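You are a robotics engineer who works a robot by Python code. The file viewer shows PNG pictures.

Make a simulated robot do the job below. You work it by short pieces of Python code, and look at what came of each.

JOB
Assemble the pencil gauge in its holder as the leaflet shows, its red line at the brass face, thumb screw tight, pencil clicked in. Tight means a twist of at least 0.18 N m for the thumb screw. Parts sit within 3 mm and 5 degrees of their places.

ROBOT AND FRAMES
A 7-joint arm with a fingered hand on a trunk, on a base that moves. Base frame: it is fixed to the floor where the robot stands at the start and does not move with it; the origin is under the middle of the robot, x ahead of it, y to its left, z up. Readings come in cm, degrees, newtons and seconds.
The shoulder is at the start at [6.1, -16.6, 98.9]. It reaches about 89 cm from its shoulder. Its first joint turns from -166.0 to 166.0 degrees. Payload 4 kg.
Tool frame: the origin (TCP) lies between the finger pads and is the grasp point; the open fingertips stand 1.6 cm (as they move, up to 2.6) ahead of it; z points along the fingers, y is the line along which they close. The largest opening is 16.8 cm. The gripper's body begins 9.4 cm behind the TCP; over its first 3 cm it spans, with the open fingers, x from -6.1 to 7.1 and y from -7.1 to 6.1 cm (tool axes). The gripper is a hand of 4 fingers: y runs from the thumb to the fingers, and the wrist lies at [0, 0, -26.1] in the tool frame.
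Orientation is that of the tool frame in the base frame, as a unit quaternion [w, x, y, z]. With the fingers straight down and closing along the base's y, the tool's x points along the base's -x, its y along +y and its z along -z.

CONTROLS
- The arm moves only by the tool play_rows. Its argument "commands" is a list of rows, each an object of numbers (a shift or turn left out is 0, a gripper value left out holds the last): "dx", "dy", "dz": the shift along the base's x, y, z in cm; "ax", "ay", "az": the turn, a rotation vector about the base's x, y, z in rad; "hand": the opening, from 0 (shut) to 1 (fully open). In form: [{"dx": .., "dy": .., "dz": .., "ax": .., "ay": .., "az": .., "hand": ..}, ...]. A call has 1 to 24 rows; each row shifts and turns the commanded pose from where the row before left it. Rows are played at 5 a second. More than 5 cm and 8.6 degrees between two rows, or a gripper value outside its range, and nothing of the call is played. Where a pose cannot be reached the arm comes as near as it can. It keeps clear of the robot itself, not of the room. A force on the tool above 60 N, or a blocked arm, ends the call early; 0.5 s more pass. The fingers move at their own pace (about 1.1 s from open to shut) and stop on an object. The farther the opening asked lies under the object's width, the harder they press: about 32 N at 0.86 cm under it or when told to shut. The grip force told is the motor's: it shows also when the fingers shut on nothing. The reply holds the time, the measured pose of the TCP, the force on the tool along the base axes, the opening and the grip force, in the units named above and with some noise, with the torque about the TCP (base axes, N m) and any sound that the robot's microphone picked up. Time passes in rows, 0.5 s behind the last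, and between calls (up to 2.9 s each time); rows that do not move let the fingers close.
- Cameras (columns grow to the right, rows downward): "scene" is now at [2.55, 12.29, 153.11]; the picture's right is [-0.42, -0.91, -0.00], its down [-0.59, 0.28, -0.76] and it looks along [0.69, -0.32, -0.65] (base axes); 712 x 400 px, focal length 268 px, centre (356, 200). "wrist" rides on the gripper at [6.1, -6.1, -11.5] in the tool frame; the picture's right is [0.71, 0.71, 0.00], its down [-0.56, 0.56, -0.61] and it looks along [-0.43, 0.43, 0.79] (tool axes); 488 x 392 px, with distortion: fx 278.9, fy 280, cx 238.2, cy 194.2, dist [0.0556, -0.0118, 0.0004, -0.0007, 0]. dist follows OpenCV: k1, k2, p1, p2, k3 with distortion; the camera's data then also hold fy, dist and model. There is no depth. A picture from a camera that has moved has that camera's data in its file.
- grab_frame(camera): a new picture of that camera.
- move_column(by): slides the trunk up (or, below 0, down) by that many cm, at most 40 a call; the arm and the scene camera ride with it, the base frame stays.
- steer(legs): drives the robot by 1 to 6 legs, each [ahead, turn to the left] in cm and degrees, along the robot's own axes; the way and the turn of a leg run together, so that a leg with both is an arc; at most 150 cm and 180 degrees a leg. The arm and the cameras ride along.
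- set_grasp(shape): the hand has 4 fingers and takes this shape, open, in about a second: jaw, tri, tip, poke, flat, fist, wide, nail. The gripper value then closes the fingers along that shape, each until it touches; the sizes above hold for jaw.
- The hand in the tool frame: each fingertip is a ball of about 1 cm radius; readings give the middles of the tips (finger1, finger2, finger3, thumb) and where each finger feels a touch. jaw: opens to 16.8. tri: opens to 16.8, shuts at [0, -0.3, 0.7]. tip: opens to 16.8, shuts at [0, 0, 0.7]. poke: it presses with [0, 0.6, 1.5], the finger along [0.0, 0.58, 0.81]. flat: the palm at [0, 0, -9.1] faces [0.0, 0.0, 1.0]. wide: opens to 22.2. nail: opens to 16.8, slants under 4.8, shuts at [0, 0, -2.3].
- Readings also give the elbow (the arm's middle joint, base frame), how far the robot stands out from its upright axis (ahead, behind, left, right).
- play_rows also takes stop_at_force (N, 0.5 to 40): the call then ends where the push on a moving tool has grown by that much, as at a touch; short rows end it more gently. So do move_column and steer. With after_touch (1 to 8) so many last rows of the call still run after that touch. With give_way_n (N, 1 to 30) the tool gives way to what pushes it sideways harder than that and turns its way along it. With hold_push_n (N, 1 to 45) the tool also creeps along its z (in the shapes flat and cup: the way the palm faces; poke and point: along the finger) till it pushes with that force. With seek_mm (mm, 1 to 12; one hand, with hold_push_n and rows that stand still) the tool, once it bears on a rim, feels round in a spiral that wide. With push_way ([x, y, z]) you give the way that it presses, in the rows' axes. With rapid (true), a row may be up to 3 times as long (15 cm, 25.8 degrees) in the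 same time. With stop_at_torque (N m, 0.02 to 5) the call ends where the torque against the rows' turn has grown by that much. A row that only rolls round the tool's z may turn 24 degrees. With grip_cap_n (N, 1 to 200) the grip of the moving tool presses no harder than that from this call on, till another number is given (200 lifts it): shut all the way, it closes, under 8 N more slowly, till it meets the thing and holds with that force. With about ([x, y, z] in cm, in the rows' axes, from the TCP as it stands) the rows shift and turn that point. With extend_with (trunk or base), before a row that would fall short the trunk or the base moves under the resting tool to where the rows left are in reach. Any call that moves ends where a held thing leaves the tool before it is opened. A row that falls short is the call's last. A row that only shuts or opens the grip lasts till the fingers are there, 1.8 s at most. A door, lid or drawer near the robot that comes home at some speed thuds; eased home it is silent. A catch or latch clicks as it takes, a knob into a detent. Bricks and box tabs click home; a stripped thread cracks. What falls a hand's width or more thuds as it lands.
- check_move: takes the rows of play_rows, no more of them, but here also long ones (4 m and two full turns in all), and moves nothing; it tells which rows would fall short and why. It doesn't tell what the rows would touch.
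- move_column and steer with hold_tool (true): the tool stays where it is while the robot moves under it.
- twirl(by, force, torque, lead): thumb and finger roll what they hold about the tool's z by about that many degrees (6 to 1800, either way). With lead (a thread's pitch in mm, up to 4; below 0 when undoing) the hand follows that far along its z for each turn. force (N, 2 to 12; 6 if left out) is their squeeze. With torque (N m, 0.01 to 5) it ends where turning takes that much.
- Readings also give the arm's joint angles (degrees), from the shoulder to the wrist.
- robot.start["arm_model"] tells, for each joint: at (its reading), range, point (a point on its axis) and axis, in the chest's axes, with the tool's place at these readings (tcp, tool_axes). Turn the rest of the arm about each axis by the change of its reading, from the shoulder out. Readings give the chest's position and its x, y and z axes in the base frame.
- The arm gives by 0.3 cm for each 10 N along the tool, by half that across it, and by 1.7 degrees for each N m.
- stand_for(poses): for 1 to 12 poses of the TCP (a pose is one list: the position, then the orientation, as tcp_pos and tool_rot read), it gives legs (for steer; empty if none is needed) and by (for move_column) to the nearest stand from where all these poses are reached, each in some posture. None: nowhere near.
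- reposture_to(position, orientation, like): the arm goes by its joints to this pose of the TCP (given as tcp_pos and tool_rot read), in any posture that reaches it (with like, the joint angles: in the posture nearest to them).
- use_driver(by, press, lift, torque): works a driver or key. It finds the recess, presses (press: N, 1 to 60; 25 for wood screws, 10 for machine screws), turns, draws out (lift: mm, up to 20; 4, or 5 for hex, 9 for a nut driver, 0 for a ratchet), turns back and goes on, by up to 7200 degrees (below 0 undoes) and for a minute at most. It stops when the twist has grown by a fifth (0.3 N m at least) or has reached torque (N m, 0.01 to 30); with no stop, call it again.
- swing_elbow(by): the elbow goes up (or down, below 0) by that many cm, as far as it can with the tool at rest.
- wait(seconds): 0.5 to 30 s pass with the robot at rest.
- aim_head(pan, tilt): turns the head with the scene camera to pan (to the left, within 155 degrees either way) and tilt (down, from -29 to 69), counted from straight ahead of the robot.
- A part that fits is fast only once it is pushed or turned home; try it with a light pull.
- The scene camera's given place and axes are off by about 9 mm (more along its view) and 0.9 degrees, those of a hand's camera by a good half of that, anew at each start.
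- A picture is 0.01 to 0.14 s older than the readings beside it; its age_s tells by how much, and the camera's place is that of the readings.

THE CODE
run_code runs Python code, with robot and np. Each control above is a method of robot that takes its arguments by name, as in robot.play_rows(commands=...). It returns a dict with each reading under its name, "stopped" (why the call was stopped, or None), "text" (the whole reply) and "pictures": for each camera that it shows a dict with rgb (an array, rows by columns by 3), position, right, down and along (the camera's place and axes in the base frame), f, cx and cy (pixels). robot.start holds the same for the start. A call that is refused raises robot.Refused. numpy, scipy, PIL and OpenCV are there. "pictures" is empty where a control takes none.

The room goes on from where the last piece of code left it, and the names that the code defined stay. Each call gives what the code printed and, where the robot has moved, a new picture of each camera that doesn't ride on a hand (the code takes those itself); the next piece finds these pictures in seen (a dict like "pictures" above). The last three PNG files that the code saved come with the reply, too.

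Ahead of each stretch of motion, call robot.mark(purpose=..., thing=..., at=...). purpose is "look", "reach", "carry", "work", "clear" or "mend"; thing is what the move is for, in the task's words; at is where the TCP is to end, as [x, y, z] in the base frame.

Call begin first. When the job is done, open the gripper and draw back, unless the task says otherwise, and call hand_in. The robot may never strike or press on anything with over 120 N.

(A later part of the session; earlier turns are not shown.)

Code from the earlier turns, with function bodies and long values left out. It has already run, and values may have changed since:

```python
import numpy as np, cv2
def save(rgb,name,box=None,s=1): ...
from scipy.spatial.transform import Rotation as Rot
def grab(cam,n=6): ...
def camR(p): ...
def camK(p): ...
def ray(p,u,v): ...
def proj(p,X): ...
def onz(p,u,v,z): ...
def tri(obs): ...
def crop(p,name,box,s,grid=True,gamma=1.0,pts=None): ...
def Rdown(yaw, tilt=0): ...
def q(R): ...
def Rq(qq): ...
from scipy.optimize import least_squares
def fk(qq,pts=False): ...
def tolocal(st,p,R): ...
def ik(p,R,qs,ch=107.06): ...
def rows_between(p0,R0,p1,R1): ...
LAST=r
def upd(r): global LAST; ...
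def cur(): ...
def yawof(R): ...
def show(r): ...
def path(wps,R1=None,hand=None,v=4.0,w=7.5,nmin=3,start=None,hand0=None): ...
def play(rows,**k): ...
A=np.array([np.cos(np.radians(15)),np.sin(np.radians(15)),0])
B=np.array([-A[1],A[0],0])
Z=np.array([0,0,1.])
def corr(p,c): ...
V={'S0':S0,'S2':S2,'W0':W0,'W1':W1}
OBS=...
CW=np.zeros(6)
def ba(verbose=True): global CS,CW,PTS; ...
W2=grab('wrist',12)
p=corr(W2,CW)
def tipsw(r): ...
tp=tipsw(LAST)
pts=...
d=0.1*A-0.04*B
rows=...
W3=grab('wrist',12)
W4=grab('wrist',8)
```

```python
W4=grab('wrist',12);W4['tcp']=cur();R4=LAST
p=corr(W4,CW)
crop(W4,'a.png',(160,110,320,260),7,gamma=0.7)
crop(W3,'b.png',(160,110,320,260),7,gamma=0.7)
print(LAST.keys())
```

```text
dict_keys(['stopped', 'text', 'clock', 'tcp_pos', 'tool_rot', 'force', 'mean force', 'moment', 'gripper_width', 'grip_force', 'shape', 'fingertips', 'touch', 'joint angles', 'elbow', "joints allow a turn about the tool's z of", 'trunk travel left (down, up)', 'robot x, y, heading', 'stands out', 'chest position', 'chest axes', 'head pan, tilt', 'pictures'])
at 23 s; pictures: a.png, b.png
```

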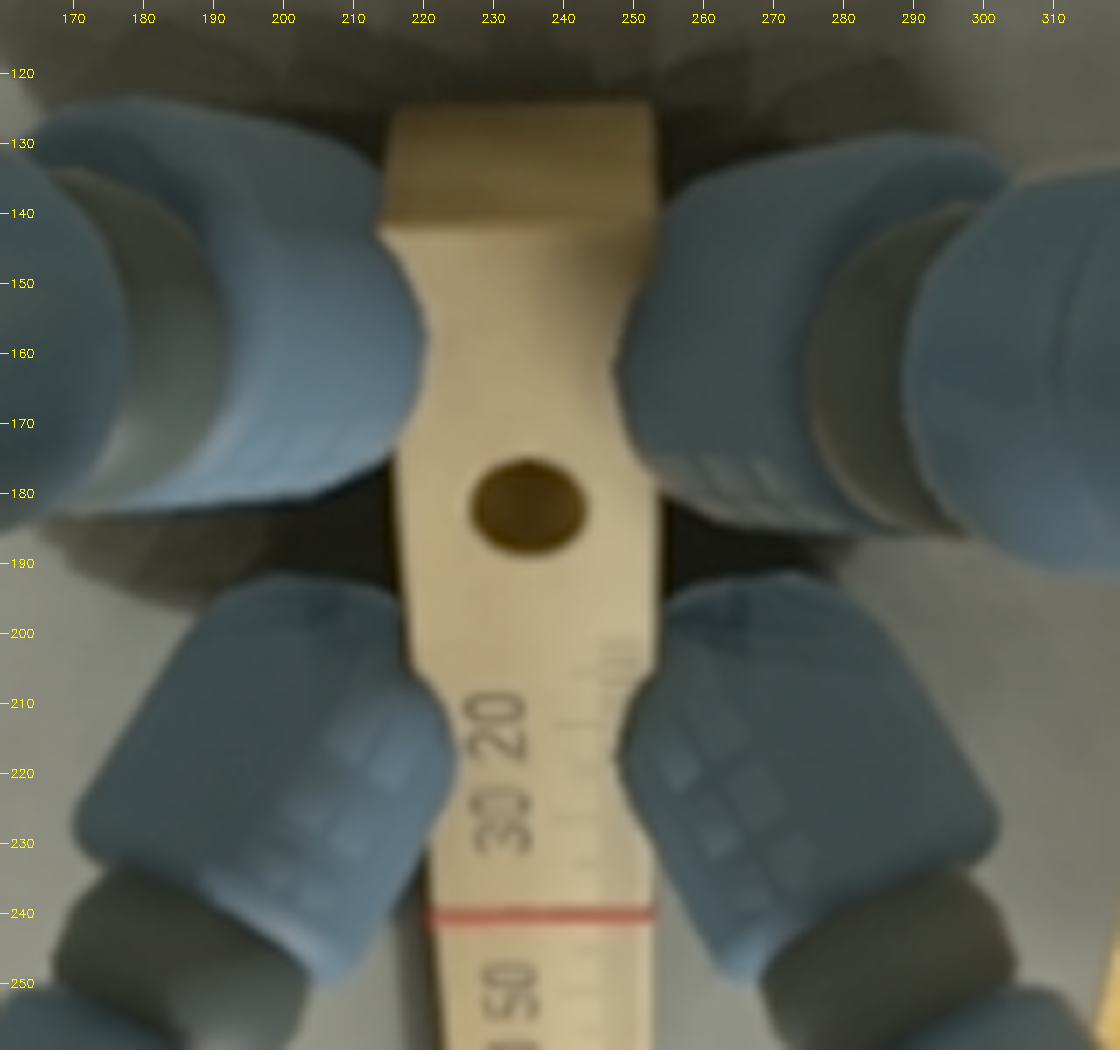

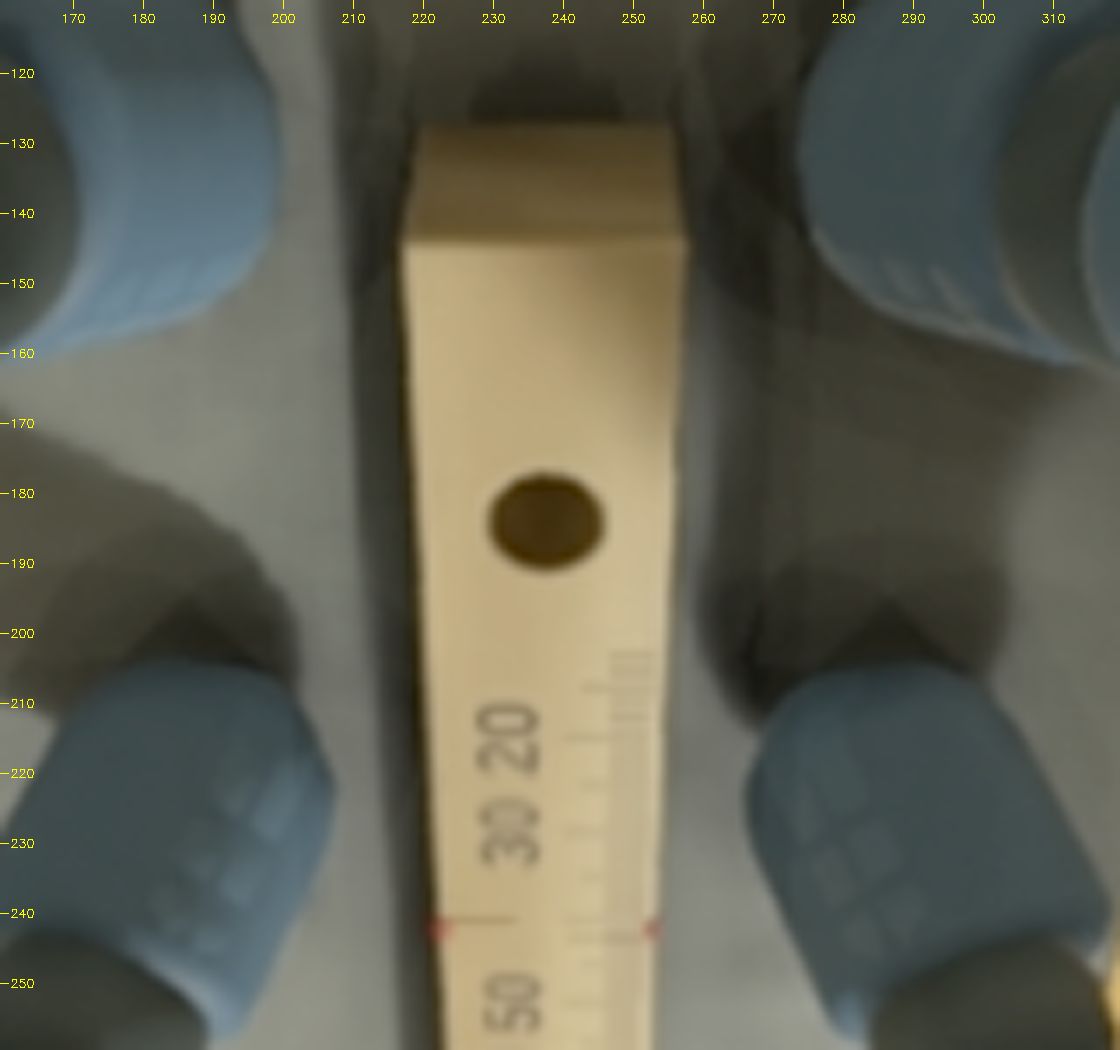

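```python
robot.mark(purpose='carry',thing='beam',at=[54.6,-44.3,89.8])
r=play([dict(dz=0.3),dict(dz=0.6),dict(dz=0.8),dict(dz=0.6)])
W5=grab('wrist',12);W5['tcp']=cur()
crop(W5,'a.png',(0,0,488,392),2)
im=np.hstack([W4['rgb'][110:350,190:290],W5['rgb'][110:350,190:290]]);save(im,'b.png',None,4)
```

```text
t 23.9 stop None pos [46.71, -46.52, 89.26] ypr [60.41 -0.16 -0.04] F [-0.2, -0.5, -0.9] M [0.0, 0.01, 0.02] w 4.29 g 24.9
  tips [[1.95, 0.0, 0.27], [0.0, 2.06, 0.29], [-2.22, 0.03, 0.32], [-0.06, -2.28, 0.25]] q [3.2, -85.5, 13.4, 118.0, 0.2, 48.5, -138.2]
  > touch: [[1.52, -0.44, 0.22], [-0.47, 1.67, 0.34], [-1.73, 0.46, 0.36], [0.52, -1.88, 0.34]]
  > joints allow a turn about the tool's z of: [310.0, -30.0]
at 24 s; pictures: scene, a.png, b.png
```

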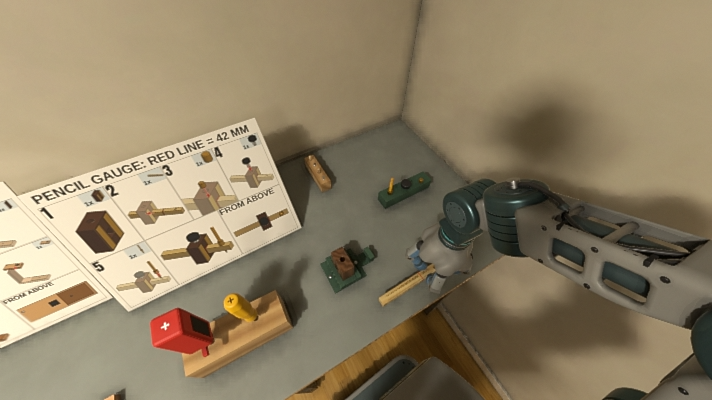

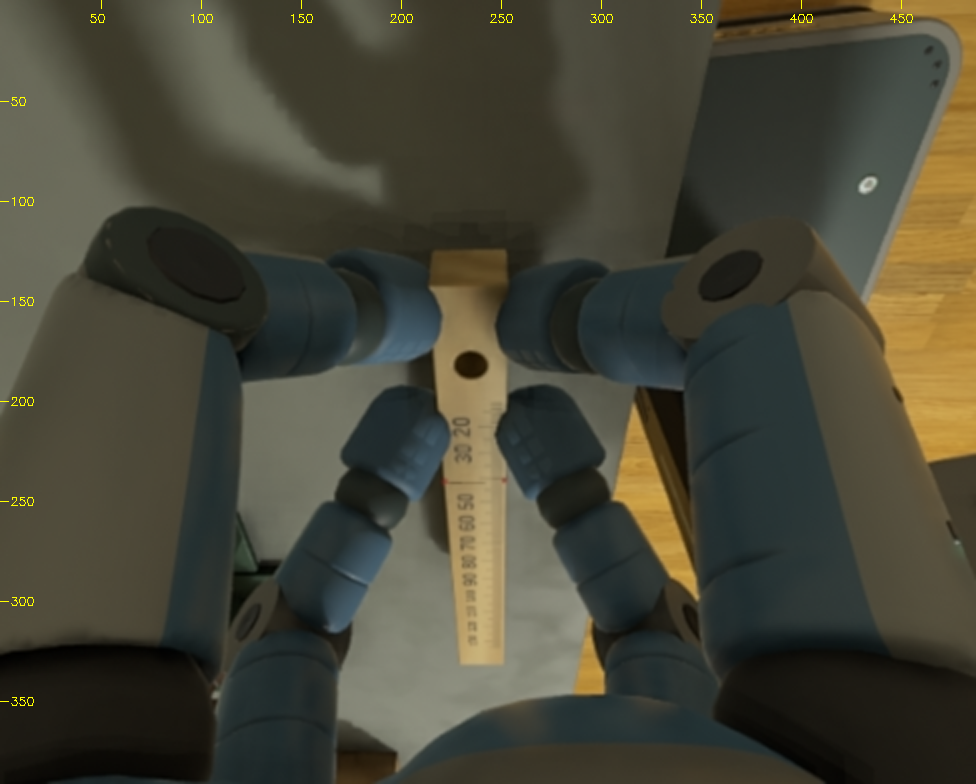

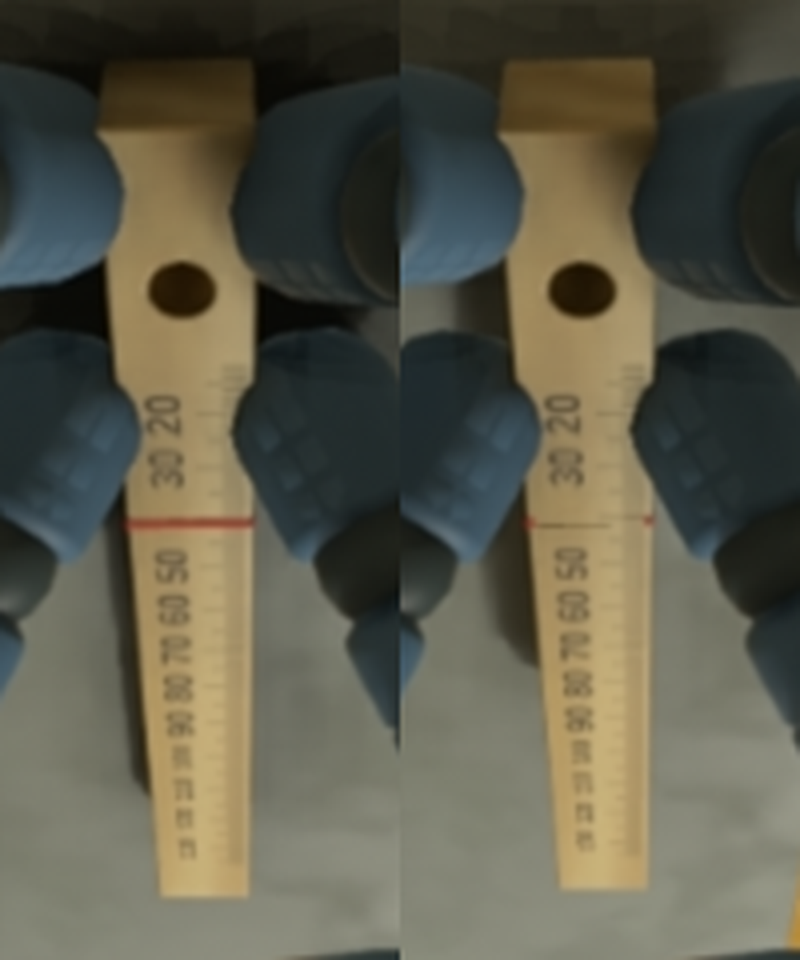

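```python
def ab(p): return np.array([A@p,B@p,p[2]])
def xyz(a,b,z): return a*A+b*B+z*Z
print(ab(cur()[0]))
tgt=xyz(41.6,-57.3,90.3)
robot.mark(purpose='carry',thing='beam',at=list(tgt))
r=play(path([tgt],None,v=2))
W6=grab('wrist',16);W6['tcp']=cur()
crop(W6,'a.png',(0,0,488,392),2)
crop(W6,'b.png',(155,250,275,355),9,gamma=0.55)
```

```text
[ 33.08 -57.02  89.26]
t 25.8 stop None pos [55.07, -44.44, 90.19] ypr [60.41 -0.06 -0.1 ] F [1.1, 0.1, -1.2] M [-0.01, -0.03, 0.01] w 4.28 g 24.7
  tips [[1.95, 0.0, 0.27], [0.0, 2.06, 0.29], [-2.22, 0.03, 0.32], [-0.06, -2.28, 0.25]] q [-6.7, -75.0, 23.1, 101.4, 0.2, 55.5, -138.8]
  > touch: [[1.58, -0.39, 0.26], [-0.54, 1.71, 0.35], [-1.76, 0.44, 0.26], [0.57, -1.94, 0.3]]
  > joints allow a turn about the tool's z of: [310.0, -30.0]
at 26 s; pictures: scene, a.png, b.png
```

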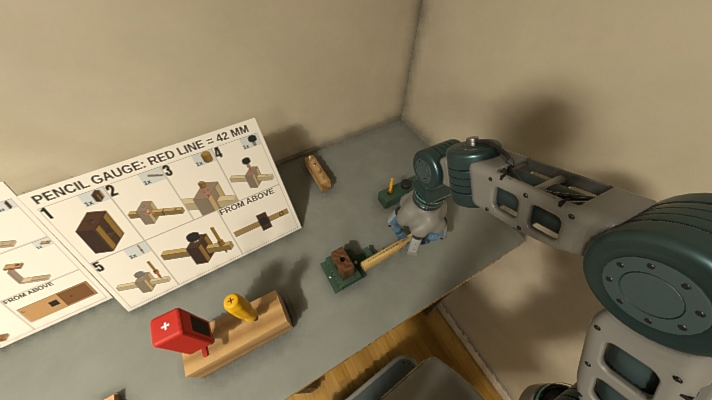

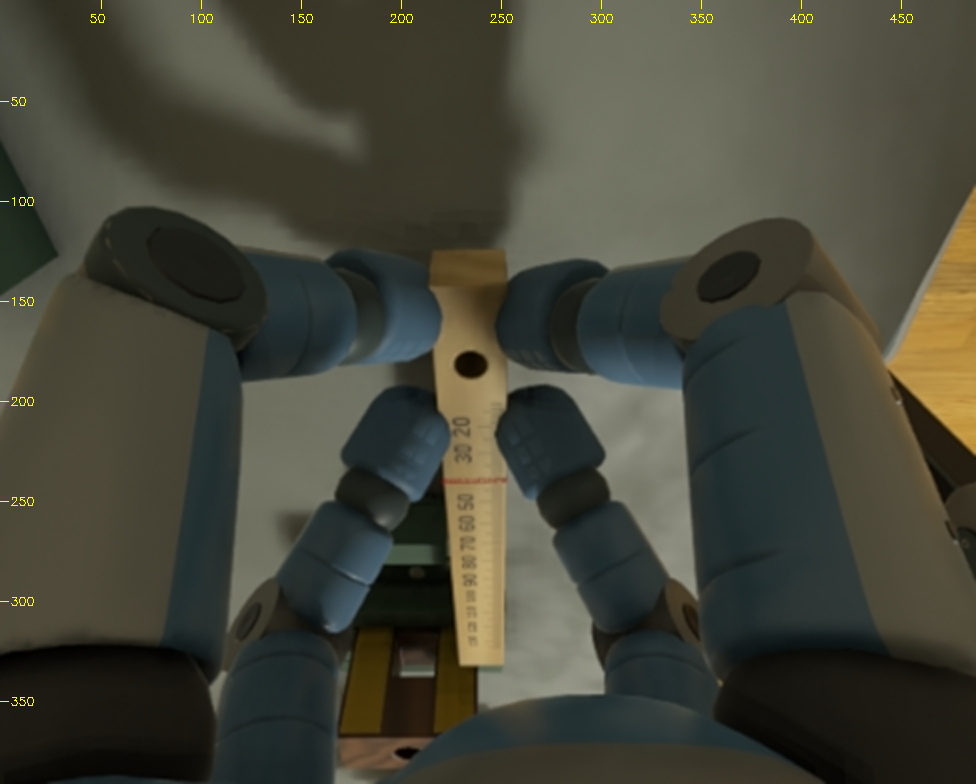

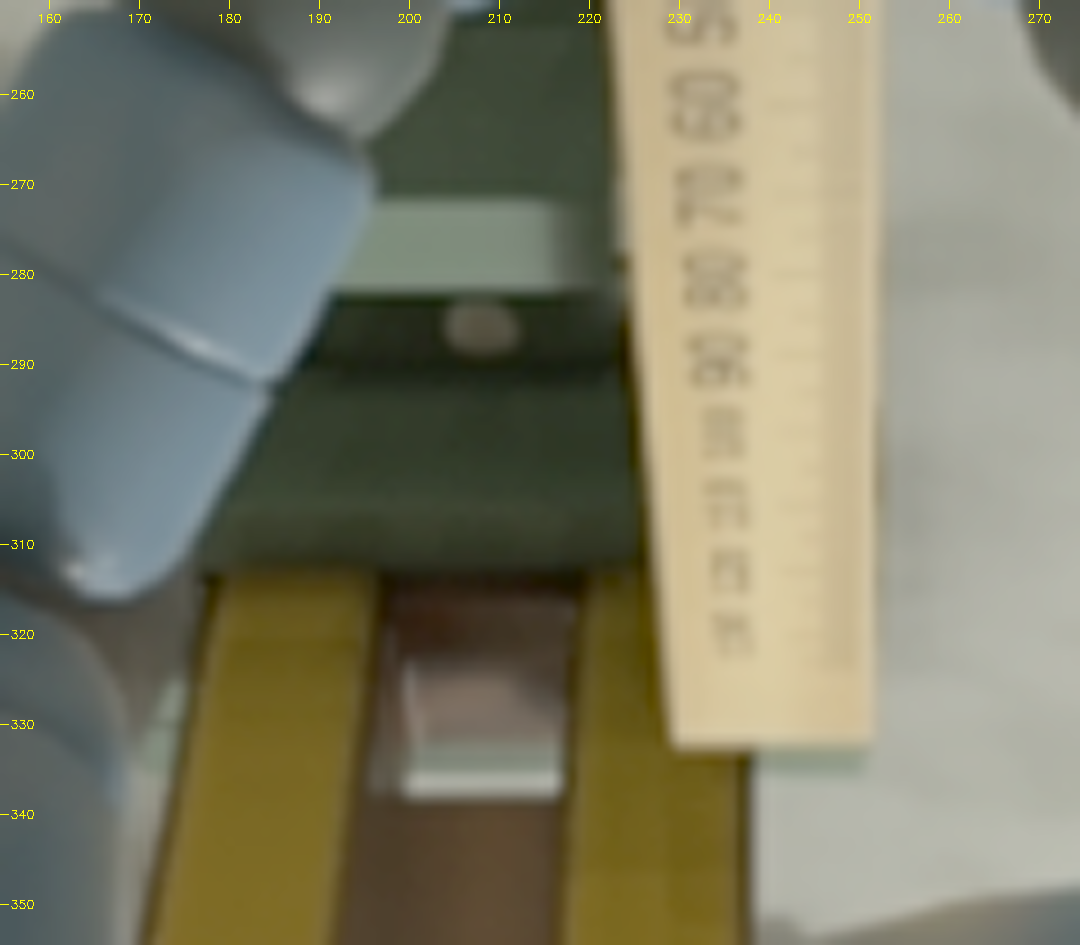

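```python
crop(W6,'a.png',(160,300,260,392),11,gamma=0.5)
crop(W3,'b.png',(210,290,270,345),10,gamma=0.8)
g=W6['rgb'].astype(float)
for v in (318,322,326,330,334,342,350,360): print(v,g[v,190:224,:].mean(1).round().astype(int))
for uu in (202,208,214): print(uu,g[305:345,uu,:].mean(1).round().astype(int))
```

```text
318 [30 30 28 26 25 22 12  5  5  7  7  7  8  8  9 11 11 13 13 13 14 14 16 16
 16 16 16 18 19 13 20 25 23 22]
322 [29 27 27 26 23 20 11 12 16 10 11 11 11 11 12 13 14 14 16 17 17 17 17 17
 18 18 19 18 13 16 24 25 24 23]
326 [34 34 34 34 32 20 14 18 19 30 55 48 44 45 48 49 51 52 52 51 50 45 37 32
 28 25 23 17 12 20 29 29 27 27]
330 [37 37 36 35 28 17 17 25 28 33 53 68 59 54 54 55 55 55 56 56 56 55 54 54
 53 51 46 35 19 25 32 31 29 28]
334 [41 41 40 36 23 19 28 32 35 41 53 69 71 71 72 73 73 73 74 74 74 74 75 76
 76 77 74 41 23 36 38 37 34 34]
342 [43 42 38 25 20 20 19 19 18 19 20 20 21 22 22 23 25 25 26 26 26 26 25 25
 24 22 19 20 31 39 38 38 36 35]
350 [45 40 27 22 22 21 21 21 21 20 21 22 23 24 24 25 27 27 28 28 28 27 27 26
 25 23 21 26 42 44 43 43 41 41]
360 [40 27 24 24 23 22 22 21 21 22 22 23 24 24 25 26 27 28 29 29 28 28 28 27
 26 23 24 35 45 44 44 44 43 42]
202 [ 19  19  17  17  15  14  13  10   6   4   6   8   9   8   8   8   9  11
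  17  24  34  44  50  55  59  59  58  62  69  71  84 117 110  63  25  20
  22  21  21  21]
208 [ 17  18  17  15  14  12  11  10   6   5   6   9  13  13  12  12  13  16
  22  30  42  52  55  57  57  56  57  65  73  74  86 115 107  61  27  25
  26  26  26  26]
214 [ 17  18  17  17  15  14  12  10   5   3   4   9  16  16  15  16  16  18
  20  21  23  28  33  39  47  53  57  65  73  76  89 118 107  59  26  23
  24  24  24  25]
at 26 s; pictures: a.png, b.png
```

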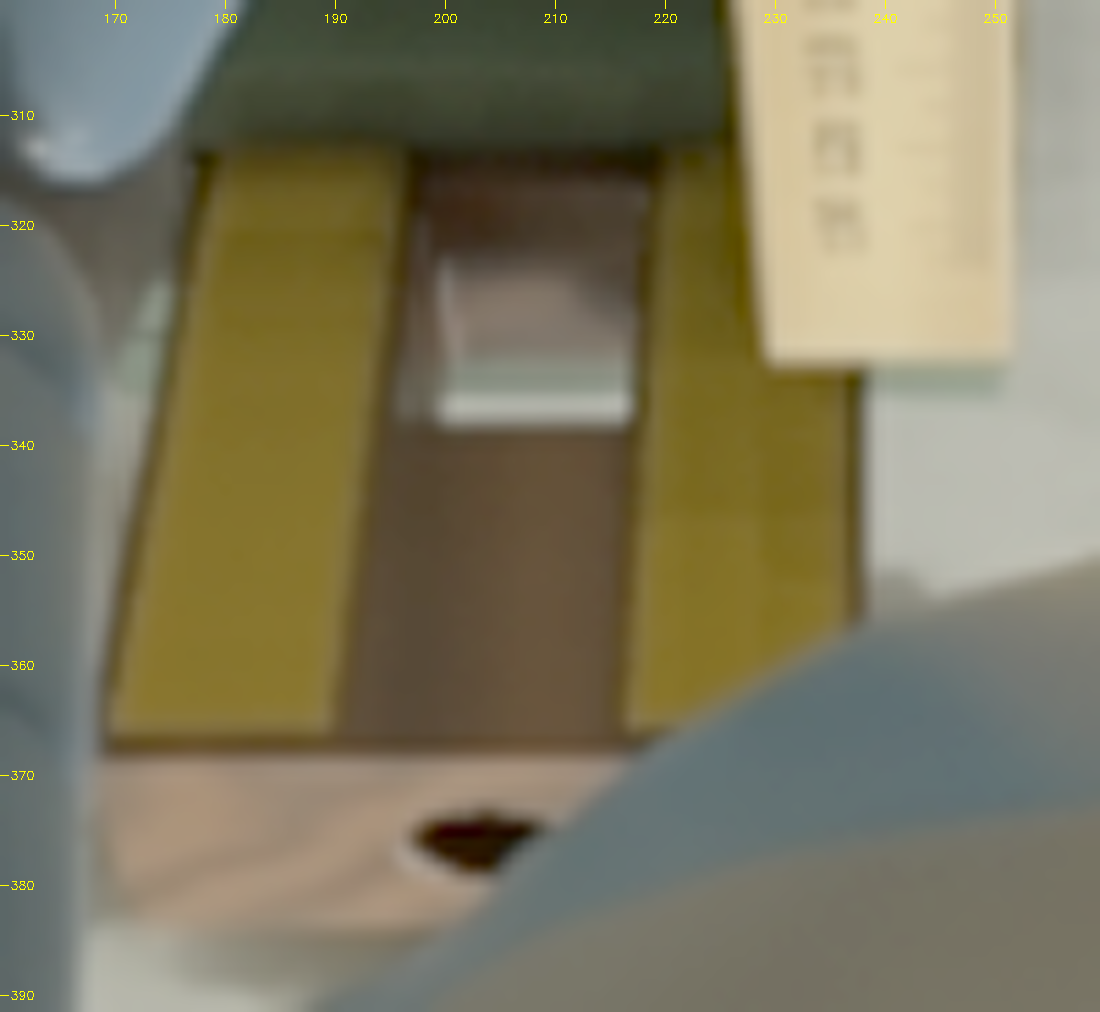

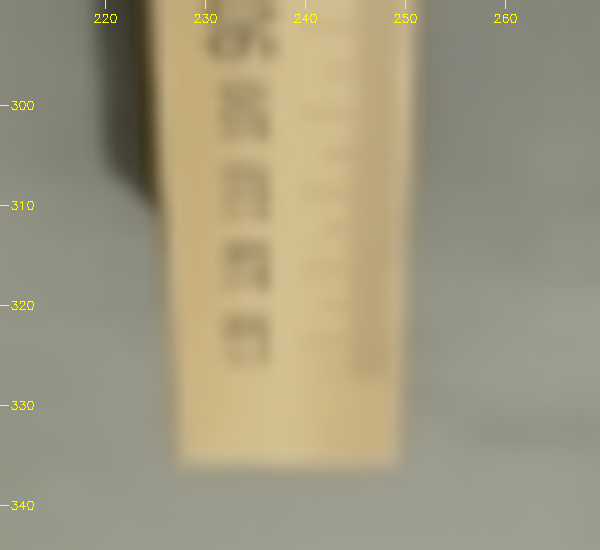

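```python
V['W3']=W3;V['W6']=W6
OBS['W3']={'bFR':(217,144.3),'bFL':(257.6,143.8),'bBR':(227.2,336.2),'bBL':(249.6,336.2),'bhole':(237.7,184.2),'red':(253,242.3),'bbot':(255.6,127.2)}
OBS['W6']={'scrF':(208.3,286),'sFR':(168.3,368.2),'sBR':(173,384.3),'shole':(203.8,376),'brR':(189.4,366.3),'brL':(216.4,366.2)}
OBS['W1'].update({'brR':(176.6,285),'brL':(190.4,281.4)})
ba()
p=corr(W6,CW)
def onb(p,u_,v_,b):
    r_=ray(p,u_,v_);return p['position']+r_*(b-B@p['position'])/(B@r_)
bf=B@(PTS['sFR']+PTS['sFL'])/2;print('face',bf)
for n,a in [('mTR',(195.3,338)),('mTL',(217,338)),('mBR',(198.3,315.6)),('mBL',(218.6,315.6)),('edgeL',(237.8,345)),('edgeR',(171.5,345)),('top',(200,368.2)),('wall',(205,312.5))]: print(n,ab(onb(p,*a,bf)))
# beam pose in hand
def beamfit(P,obs,dims):
    L,w,h=dims
    mp={'bFR':(0,w/2,0),'bFL':(0,-w/2,0),'bBR':(L,w/2,0),'bBL':(L,-w/2,0),'bhole':(HOLE,0,0),'bbotL':(0,-w/2,-h),'bbotR':(0,w/2,-h),'redL':(HOLE+4.2,-w/2,0),'redR':(HOLE+4.2,w/2,0)}
    def W(x,m):
        m=np.array(m,float);R=Rot.from_rotvec(x[3:]);return x[:3]+R.apply(m[0]*B+m[1]*A+m[2]*Z)
    def f(x): return np.r_[np.concatenate([proj(P,W(x,mp[k]))[0]-obs[k] for k in obs]),(x[3:]@B)*30]
    s=least_squares(f,np.r_[P['tcp'][0]-2.6*B,0,0,0]);return s.x,s.fun,{k:ab(W(s.x,mp[k])) for k in mp}
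Lb=np.linalg.norm((PTS['bFL']+PTS['bFR']-PTS['bBL']-PTS['bBR'])/2);wb=np.linalg.norm(PTS['bFL']-PTS['bFR']);hb=PTS['bFL'][2]-PTS['bbot'][2]
HOLE=np.linalg.norm((PTS['bFL']+PTS['bFR'])/2-PTS['bhole']);print(Lb,wb,hb,HOLE)
crop(W6,'a.png',(200,115,270,250),8,gamma=0.7)
```

```text
cost 40.73979753979465 CW [-0.04  0.12  0.05] [-0.41  0.12  0.14] sd [0.19 0.25 0.26] [0.24 0.23 0.25] CS [ 0.26 -0.11  1.83] [-0.04  0.13  0.52]
bBL [ 42.01 -32.61  87.04] ab [ 32.14 -42.37] [0.15 0.18 0.33]
bBR [ 43.75 -32.11  87.03] ab [ 33.95 -42.34] [0.15 0.16 0.32]
bFL [ 46.67 -49.15  86.97] ab [ 32.36 -59.56] [0.17 0.17 0.33]
bFR [ 48.42 -48.67  87.01] ab [ 34.17 -59.54] [0.17 0.17 0.33]
bbot [ 46.72 -49.23  85.45] ab [ 32.39 -59.64] [0.17 0.17 0.34]
bhole [ 46.95 -46.8   86.99] ab [ 33.23 -57.36] [0.17 0.17 0.33]
brL [ 52.38 -28.07  91.89] ab [ 43.34 -40.67] [0.16 0.19 0.32]
brR [ 54.47 -27.39  91.85] ab [ 45.53 -40.56] [0.17 0.22 0.33]
knob [ 71.84 -49.06  90.02] ab [ 56.7  -65.99] [0.45 0.35 0.6 ]
pad [ 71.88 -53.53  90.11] ab [ 55.58 -70.31] [0.47 0.39 0.63]
pentop [ 70.2  -43.7   95.48] ab [ 56.5  -60.38] [0.42 0.3  0.55]
plBL [ 47.89 -23.38  85.68] ab [ 40.2  -34.98] [0.21 0.19 0.41]
plBR [ 55.78 -21.12  85.8 ] ab [ 48.41 -34.84] [0.21 0.19 0.35]
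rBL [ 53.29 -33.23  87.72] ab [ 42.87 -45.89] [0.17 0.19 0.33]
rBR [ 56.27 -32.42  87.78] ab [ 45.96 -45.88] [0.19 0.21 0.35]
rFL [ 53.67 -34.32  87.6 ] ab [ 42.96 -47.04] [0.17 0.2  0.33]
rFR [ 56.65 -33.56  87.71] ab [ 46.03 -47.08] [0.18 0.19 0.34]
rbot [ 53.77 -34.35  85.28] ab [ 43.05 -47.09] [0.17 0.18 0.33]
red [ 44.99 -43.09  87.03] ab [ 32.31 -53.26] [0.16 0.17 0.32]
sBL [ 49.92 -25.82  92.01] ab [ 41.54 -37.87] [0.17 0.18 0.33]
sBR [ 55.32 -24.24  92.1 ] ab [ 47.16 -37.74] [0.17 0.17 0.32]
sFL [ 50.67 -28.43  92.01] ab [ 41.59 -40.57] [0.17 0.17 0.33]
sFR [ 56.11 -27.03  92.02] ab [ 47.2  -40.63] [0.17 0.18 0.32]
scrB [ 51.83 -22.89  86.05] ab [ 44.14 -35.52] [0.2  0.18 0.35]
scrF [ 54.   -29.83  85.99] ab [ 44.44 -42.79] [0.16 0.17 0.33]
shole [ 53.06 -26.35  92.04] ab [ 44.43 -39.19] [0.17 0.17 0.32]
face -40.603264010817725
mTR [ 45.33 -40.6   89.69]
mTL [ 43.42 -40.6   89.69]
mBR [ 45.31 -40.6   87.67]
mBL [ 43.41 -40.6   87.66]
edgeL [ 41.59 -40.6   90.26]
edgeR [ 47.29 -40.6   90.27]
top [ 44.64 -40.6   92.03]
wall [ 44.72 -40.6   87.36]
17.19488139867589 1.819628830956723 1.512666130513466 2.1951496391563
at 26 s; pictures: a.png
```

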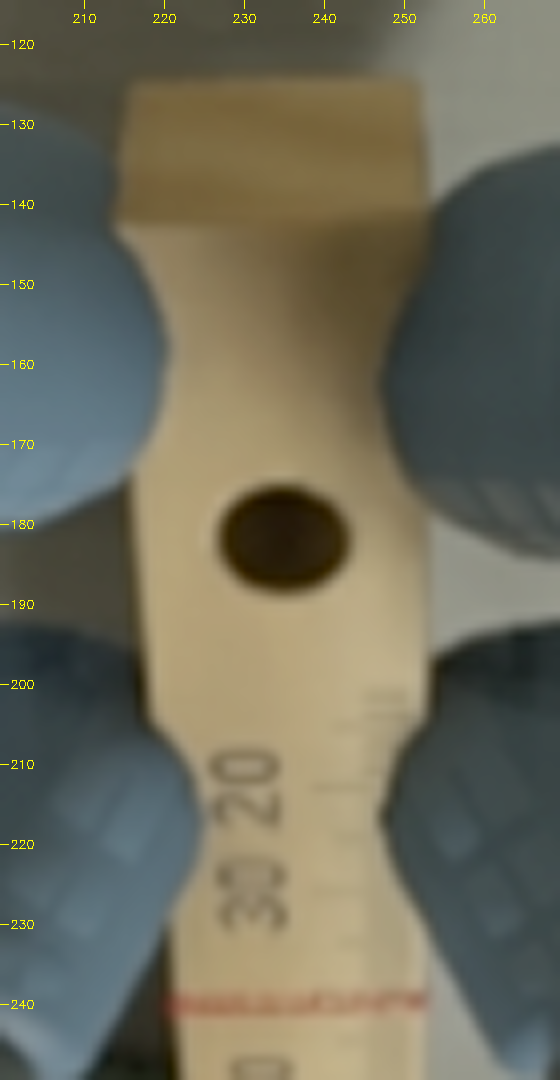

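```python
ob6={'bFR':(214,142.6),'bFL':(254.2,141.6),'bBR':(229.2,332.8),'bBL':(251.7,332.6),'bhole':(235.1,181.9),'bbotL':(252.3,124.1),'bbotR':(216,124.4),'redL':(252.6,239.6),'redR':(221,240.2)}
for h in (1.7,1.8):
    x,res,pp=beamfit(corr(W6,CW),ob6,(17.2,1.82,h));print(h,np.degrees(x[3:]@A),np.degrees(x[5]),res);print(pp)
ob3={'bFR':(217,144.3),'bFL':(257.6,143.8),'bBR':(227.2,336.2),'bBL':(249.6,336.2),'bhole':(237.7,184.2),'redL':(253,242.3),'redR':(222.3,242.4),'bbotL':(255.6,127.2),'bbotR':(219.6,127.4)}
x,res,pp=beamfit(corr(W3,CW),ob3,(17.2,1.82,1.8));print(np.degrees(x[3:]@A),np.degrees(x[5]),res);print(pp)
print(ab(cur()[0]))
# stock yaw from edges in W6 (top front edge) and others
p=corr(W6,CW)
for a,b_,z in [((170,368.2),(215,368.2),92.03),((196,271.8),(215,271.6),87.7),((192,282.3),(215,282),87.7)]:
    d=ab(onz(p,*a,z))-ab(onz(p,*b_,z));print(np.degrees(np.arctan2(d[1],d[0])))
```

```text
1.7 -0.5972131865680781 1.7497502341754745 [-0.62 -0.95  0.05 -0.72 -0.13 -0.25 -0.29 -0.3   0.09 -0.22  0.4   0.59
 -0.25  1.01  0.11  0.54  0.66  0.41 -0.12]
{'bFR': array([ 42.85, -59.99,  90.5 ]), 'bFL': array([ 41.03, -60.05,  90.49]), 'bBR': array([ 42.32, -42.8 ,  90.32]), 'bBL': array([ 40.5 , -42.86,  90.31]), 'bhole': array([ 41.87, -57.83,  90.47]), 'bbotL': array([ 41.04, -60.06,  88.79]), 'bbotR': array([ 42.86, -60.01,  88.8 ]), 'redL': array([ 40.83, -53.66,  90.42]), 'redR': array([ 42.65, -53.6 ,  90.43])}
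1.8 -0.40310552112028203 1.7566077855917597 [-0.46 -0.64 -0.1  -0.42 -0.1  -0.17 -0.31 -0.23  0.09 -0.14  0.16  0.24
 -0.01  0.66  0.03  0.45  0.73  0.34 -0.14]
{'bFR': array([ 42.85, -59.94,  90.42]), 'bFL': array([ 41.03, -59.99,  90.41]), 'bBR': array([ 42.32, -42.75,  90.29]), 'bBL': array([ 40.5 , -42.8 ,  90.29]), 'bhole': array([ 41.87, -57.77,  90.4 ]), 'bbotL': array([ 41.04, -60.  ,  88.61]), 'bbotR': array([ 42.86, -59.95,  88.62]), 'redL': array([ 40.83, -53.6 ,  90.36]), 'redR': array([ 42.65, -53.54,  90.37])}
0.4289216148484902 0.7180164115229243 [ 0.22 -0.37 -0.17  0.08 -0.06 -0.11 -0.07 -0.1  -0.15 -0.28  0.29  0.32
  0.14  0.23 -0.02  0.21 -0.16  0.06 -0.  ]
{'bFR': array([ 34.2 , -59.51,  86.84]), 'bFL': array([ 32.38, -59.53,  86.84]), 'bBR': array([ 33.99, -42.31,  86.97]), 'bBL': array([ 32.17, -42.33,  86.97]), 'bhole': array([ 33.27, -57.32,  86.86]), 'bbotL': array([ 32.38, -59.52,  85.04]), 'bbotR': array([ 34.2 , -59.49,  85.04]), 'redL': array([ 32.3 , -53.14,  86.89]), 'redR': array([ 34.12, -53.11,  86.89])}
[ 41.69 -57.18  90.19]
-0.14708916072512668
1.4342223001739516
1.6468160596990564
at 26 s; pictures: none, as the robot has not moved
```

```python
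p0,R0=cur()
tip=xyz(41.41,-42.78,90.29)
dR=Rot.from_rotvec(np.radians(-1.25)*Z)*Rot.from_rotvec(np.radians(0.6)*A)
tipT=xyz(44.38,-41.3,89.60)
p1=tipT+dR.apply(p0-tip);R1=dR*R0;print(ab(p1))
mid=p0+(p1-p0)*np.array([.7,.7,.35])
robot.mark(purpose='carry',thing='beam',at=list(p1))
r=play(path([mid,p1],R1,v=1.0))
W7=grab('wrist',16);W7['tcp']=cur();print(ab(cur()[0]))
crop(W7,'a.png',(190,260,290,360),10,gamma=0.55)
```

```text
[ 44.35 -55.7   89.35]
t 27.6 stop None pos [57.17, -42.42, 89.34] ypr [59.59 -0.18  0.37] F [-0.3, 0.9, -0.2] M [-0.02, -0.03, 0.01] w 4.18 g 24.8
  tips [[1.95, 0.0, 0.27], [0.0, 2.06, 0.29], [-2.22, 0.03, 0.32], [-0.06, -2.28, 0.25]] q [-10.3, -73.0, 26.8, 97.6, -0.4, 55.4, -135.8]
  > touch: [[1.6, -0.42, 0.2], [-0.51, 1.71, 0.26], [-1.68, 0.38, 0.38], [0.54, -1.94, 0.31]]
  > joints allow a turn about the tool's z of: [310.0, -30.0]
[ 44.24 -55.77  89.34]
at 28 s; pictures: scene, a.png
```

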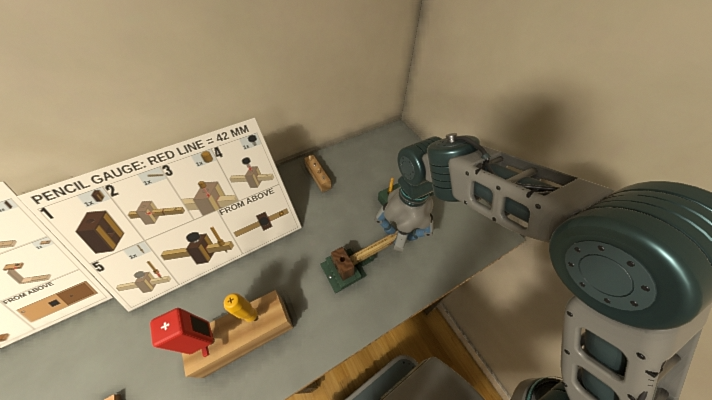

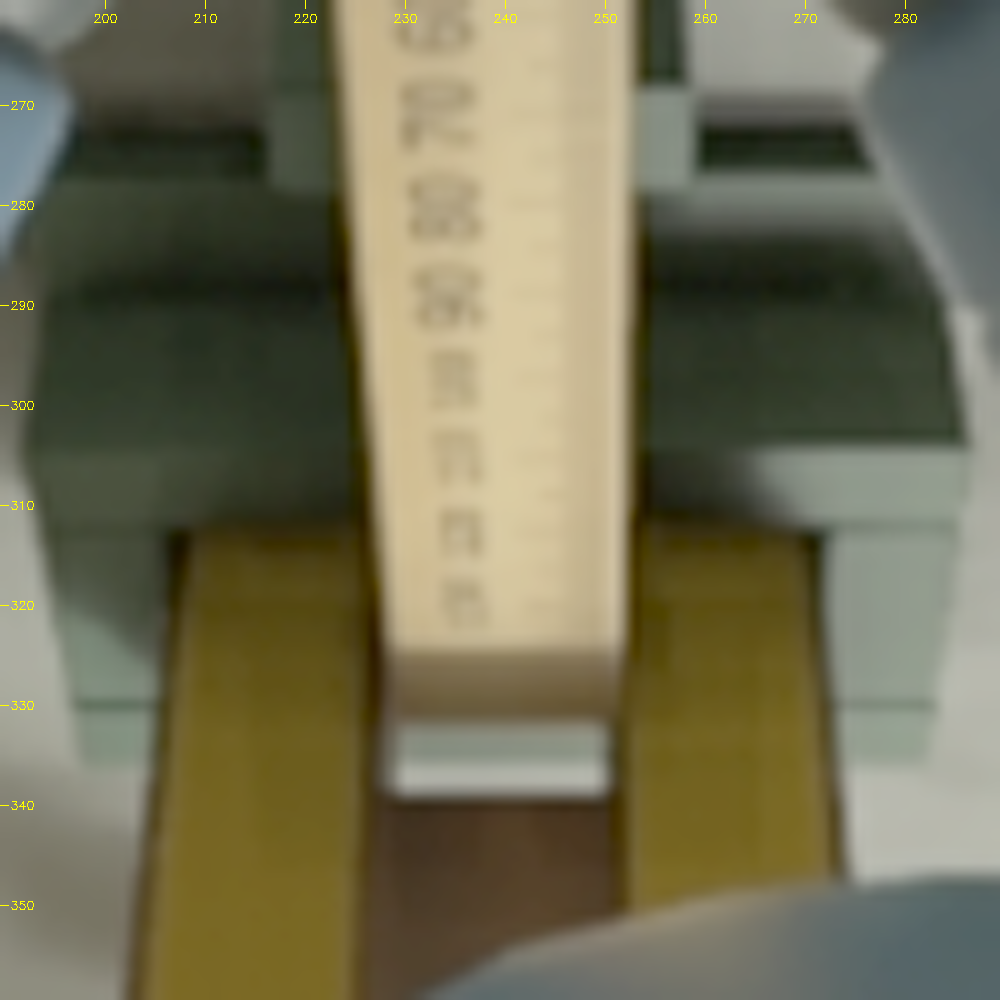

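```python
ob7=dict(ob6);ob7.update({'bBR':(229.2,331.9),'bBL':(251.7,331.8)})
p=corr(W7,CW)
x,res,pp=beamfit(p,ob7,(17.2,1.82,1.8));print(np.degrees(x[3:]@A),np.degrees(x[5]));print(pp['bBR'],pp['bBL'],pp['bFR'])
for n,a in [('brR',(225.8,339.3)),('brL',(252.3,339.3)),('eR',(204,339.3)),('eL',(273.3,339.3))]: print(n,ab(onb(p,*a,bf)))
U=Rot.from_euler('z',0.5,degrees=True).apply(B)
def row(d,rv=(0,0,0),**k): return dict(dx=float(d[0]),dy=float(d[1]),dz=float(d[2]),ax=float(rv[0]),ay=float(rv[1]),az=float(rv[2]),**k)
robot.mark(purpose='work',thing='beam into the stock',at=list(cur()[0]+2*U))
rows=[row(0.15*U+0.05*A+0.11*Z,(0,0,np.radians(-0.25))),row(0.15*U)]+[row(0.2*U)]*9
r=play(rows,stop_at_force=3)
W8=grab('wrist',12);W8['tcp']=cur();print(ab(cur()[0]))
crop(W8,'a.png',(190,260,290,360),10,gamma=0.55)
```

```text
-0.39930127561765516 0.7644820043318707
[ 45.21 -41.21  89.51] [ 43.39 -41.24  89.5 ] [ 45.44 -58.41  89.63]
brR [ 45.49 -40.6   89.8 ]
brL [ 43.31 -40.6   89.8 ]
eR [ 47.28 -40.6   89.8 ]
eL [ 41.59 -40.6   89.79]
t 29.5 stop stopped in row 7: the force on the tool changed by as much as was asked; the commanded pose now lies on the row's line, as far along as the tool got pos [56.99, -41.49, 89.58] ypr [59.08 -0.33  0.58] F [-0.1, -0.3, -1.1] M [-0.08, 0.0, -0.01] w 4.15 g 25.2
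  tips [[2.06, 0.04, 0.23], [0.0, 2.06, 0.29], [-2.22, 0.03, 0.32], [-0.06, -2.28, 0.25]] q [-10.7, -73.5, 26.3, 98.1, -1.0, 55.1, -133.9]
  > touch: [[1.56, -0.45, 0.35], [-0.45, 1.7, 0.19], [-1.74, 0.4, 0.31], [0.46, -1.89, 0.3]]
  > joints allow a turn about the tool's z of: [310.0, -40.0]
  > stopped in row 7: the force on the tool changed by as much as was asked; the commanded pose now lies on the row's line, as far along as the tool got
[ 44.31 -54.83  89.58]
at 30 s; pictures: scene, a.png
```

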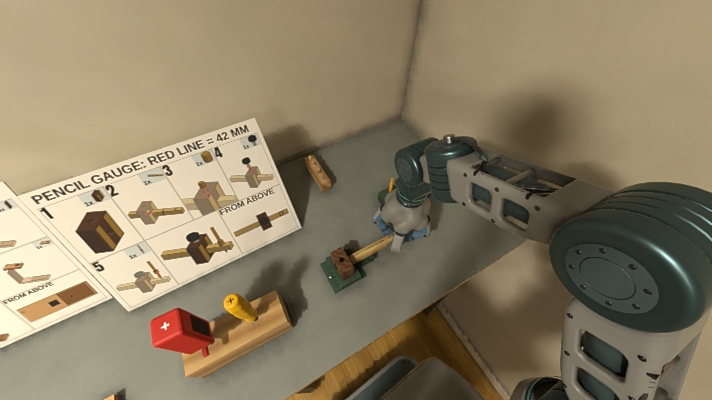

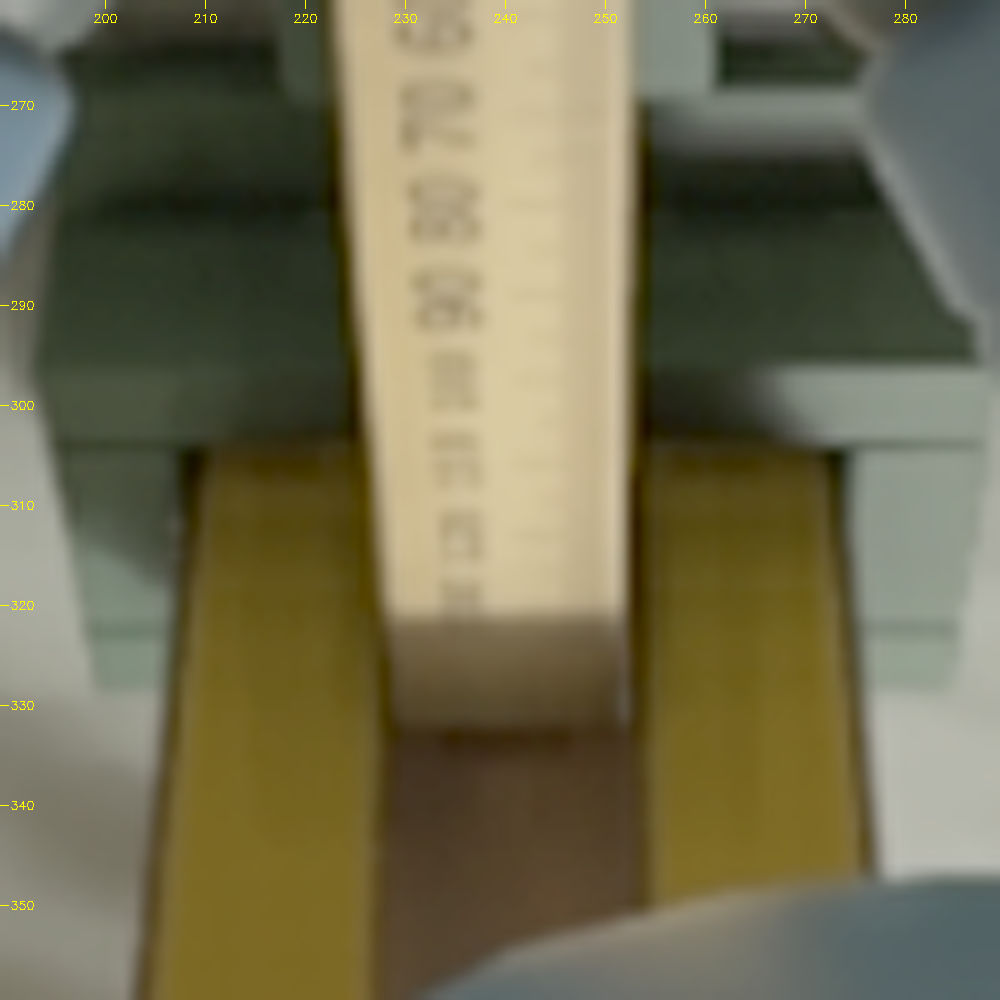

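```python
rows=[row(-0.14*Z),row(0.1*U),row(0.15*U)]+[row(0.25*U)]*7
r=play(rows,stop_at_force=4)
W8=grab('wrist',12);W8['tcp']=cur();print(ab(cur()[0]))
crop(W8,'a.png',(190,240,290,360),8,gamma=0.55)
```

```text
t 32.1 stop None pos [56.39, -39.7, 89.42] ypr [58.98  0.08  0.61] F [-0.5, 0.4, -1.0] M [-0.06, -0.04, 0.0] w 4.16 g 25.1
  tips [[2.0, 0.02, 0.21], [0.0, 2.06, 0.29], [-2.22, 0.03, 0.32], [-0.06, -2.28, 0.25]] q [-11.9, -74.8, 26.0, 98.9, -1.1, 55.0, -131.3]
  > touch: [[1.66, -0.41, 0.23], [-0.38, 1.72, 0.43], [-1.65, 0.41, 0.34], [0.48, -1.96, 0.32]]
  > joints allow a turn about the tool's z of: [310.0, -40.0]
[ 44.19 -52.94  89.42]
at 32 s; pictures: scene, a.png
```

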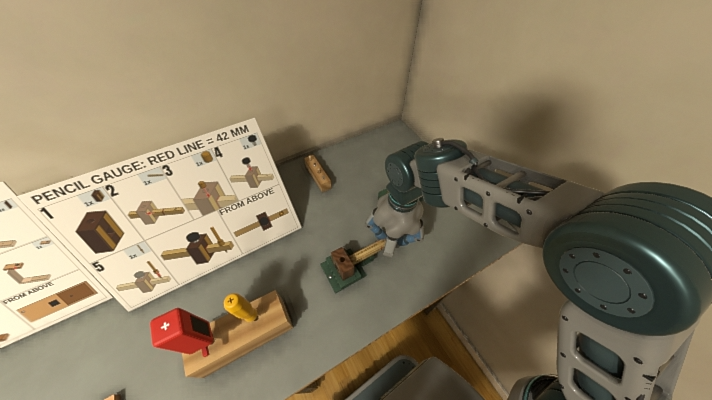

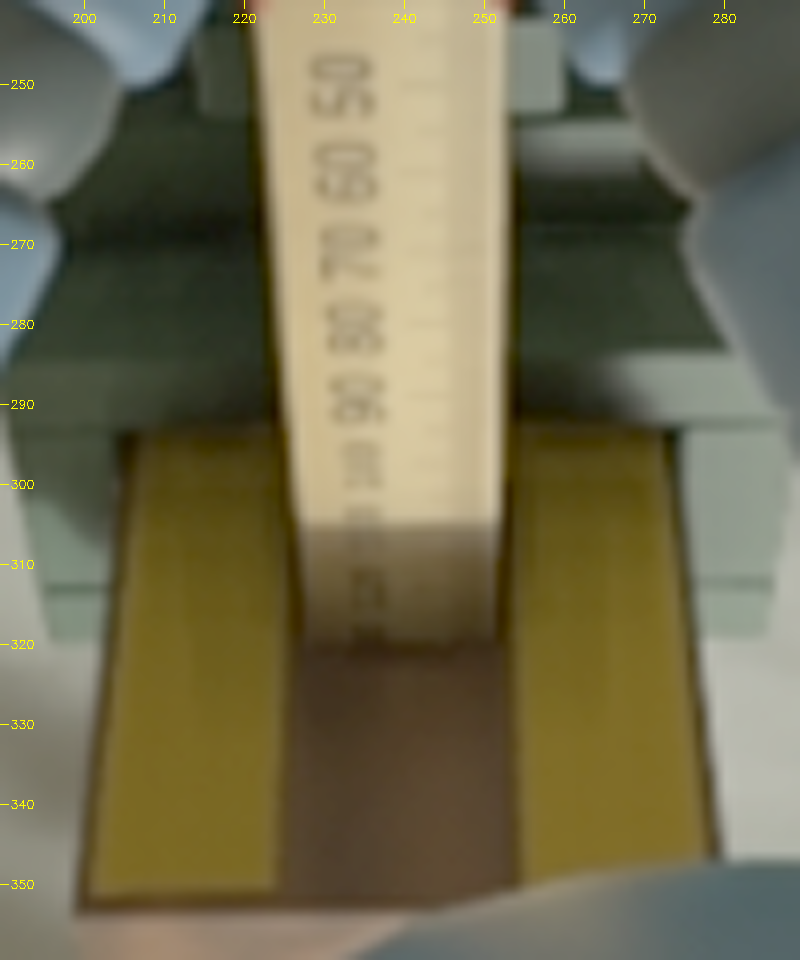

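```python
p=corr(W8,CW);p0,R0=W8['tcp']
def intool(p,P0,R0,u_,v_,axis,val=0):
    o=R0.inv().apply(p['position']-P0);d=R0.inv().apply(ray(p,u_,v_));return o+d*(val-o[axis])/d[axis]
for a in [(266,212),(284,238),(287,252),(293,262),(307,285),(318,308),(335,322)]: print(a,intool(p,p0,R0,*a,0))
for a in [(205,212),(189,238),(185,252),(178,262),(165,285),(155,308)]: print(a,intool(p,p0,R0,*a,1))
robot.mark(purpose='work',thing='beam into the stock',at=list(cur()[0]+8.7*U))
rows=[row(0.3*U+0.03*A)]+[row(0.5*U+0.01*A)]*13+[row(0.3*U)]
r=play(rows,stop_at_force=6)
W9=grab('wrist',12);W9['tcp']=cur();print(ab(cur()[0]))
crop(W9,'a.png',(130,110,350,350),4,gamma=0.6)
```

```text
(266, 212) [-0.    1.83 -0.21]
(284, 238) [-0.    3.13 -1.2 ]
(287, 252) [-0.    3.18 -2.11]
(293, 262) [ 0.    3.55 -2.5 ]
(307, 285) [-0.    4.4  -3.36]
(318, 308) [-0.    4.92 -4.3 ]
(335, 322) [ 0.    6.21 -4.44]
(205, 212) [-2.94  0.    0.67]
(189, 238) [-4.1   0.   -0.57]
(185, 252) [-4.22  0.   -1.49]
(178, 262) [-4.71  0.   -1.86]
(165, 285) [-5.48  0.   -2.86]
(155, 308) [-5.89  0.   -3.91]
t 35.6 stop None pos [54.62, -32.75, 89.38] ypr [59.08  0.18  0.55] F [-1.1, -0.9, -0.9] M [-0.07, 0.01, 0.09] w 4.14 g 24.9
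  tips [[1.98, 0.0, 0.34], [0.0, 2.06, 0.29], [-2.22, 0.03, 0.32], [-0.06, -2.28, 0.25]] q [-17.1, -79.3, 25.1, 100.2, -1.0, 54.6, -121.8]
  > touch: [[1.6, -0.43, 0.27], [-0.45, 1.74, 0.25], [-1.69, 0.39, 0.25], [0.53, -1.9, 0.26]]
  > joints allow a turn about the tool's z of: [290.0, -50.0]
[ 44.28 -45.77  89.38]
at 36 s; pictures: scene, a.png
```

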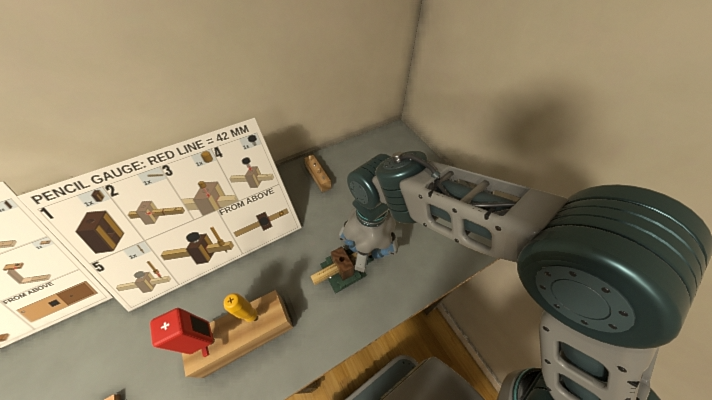

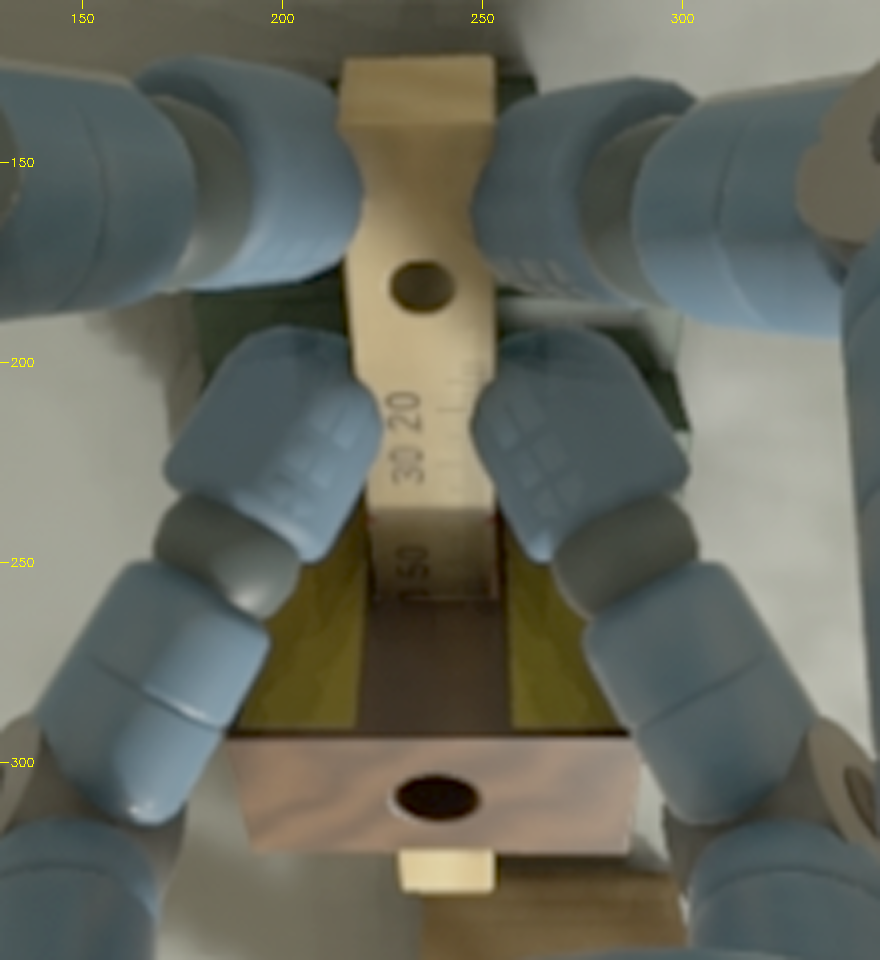

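```python
crop(W9,'a.png',(175,215,305,340),8,gamma=0.6)
```

```text
at 36 s; pictures: a.png
```

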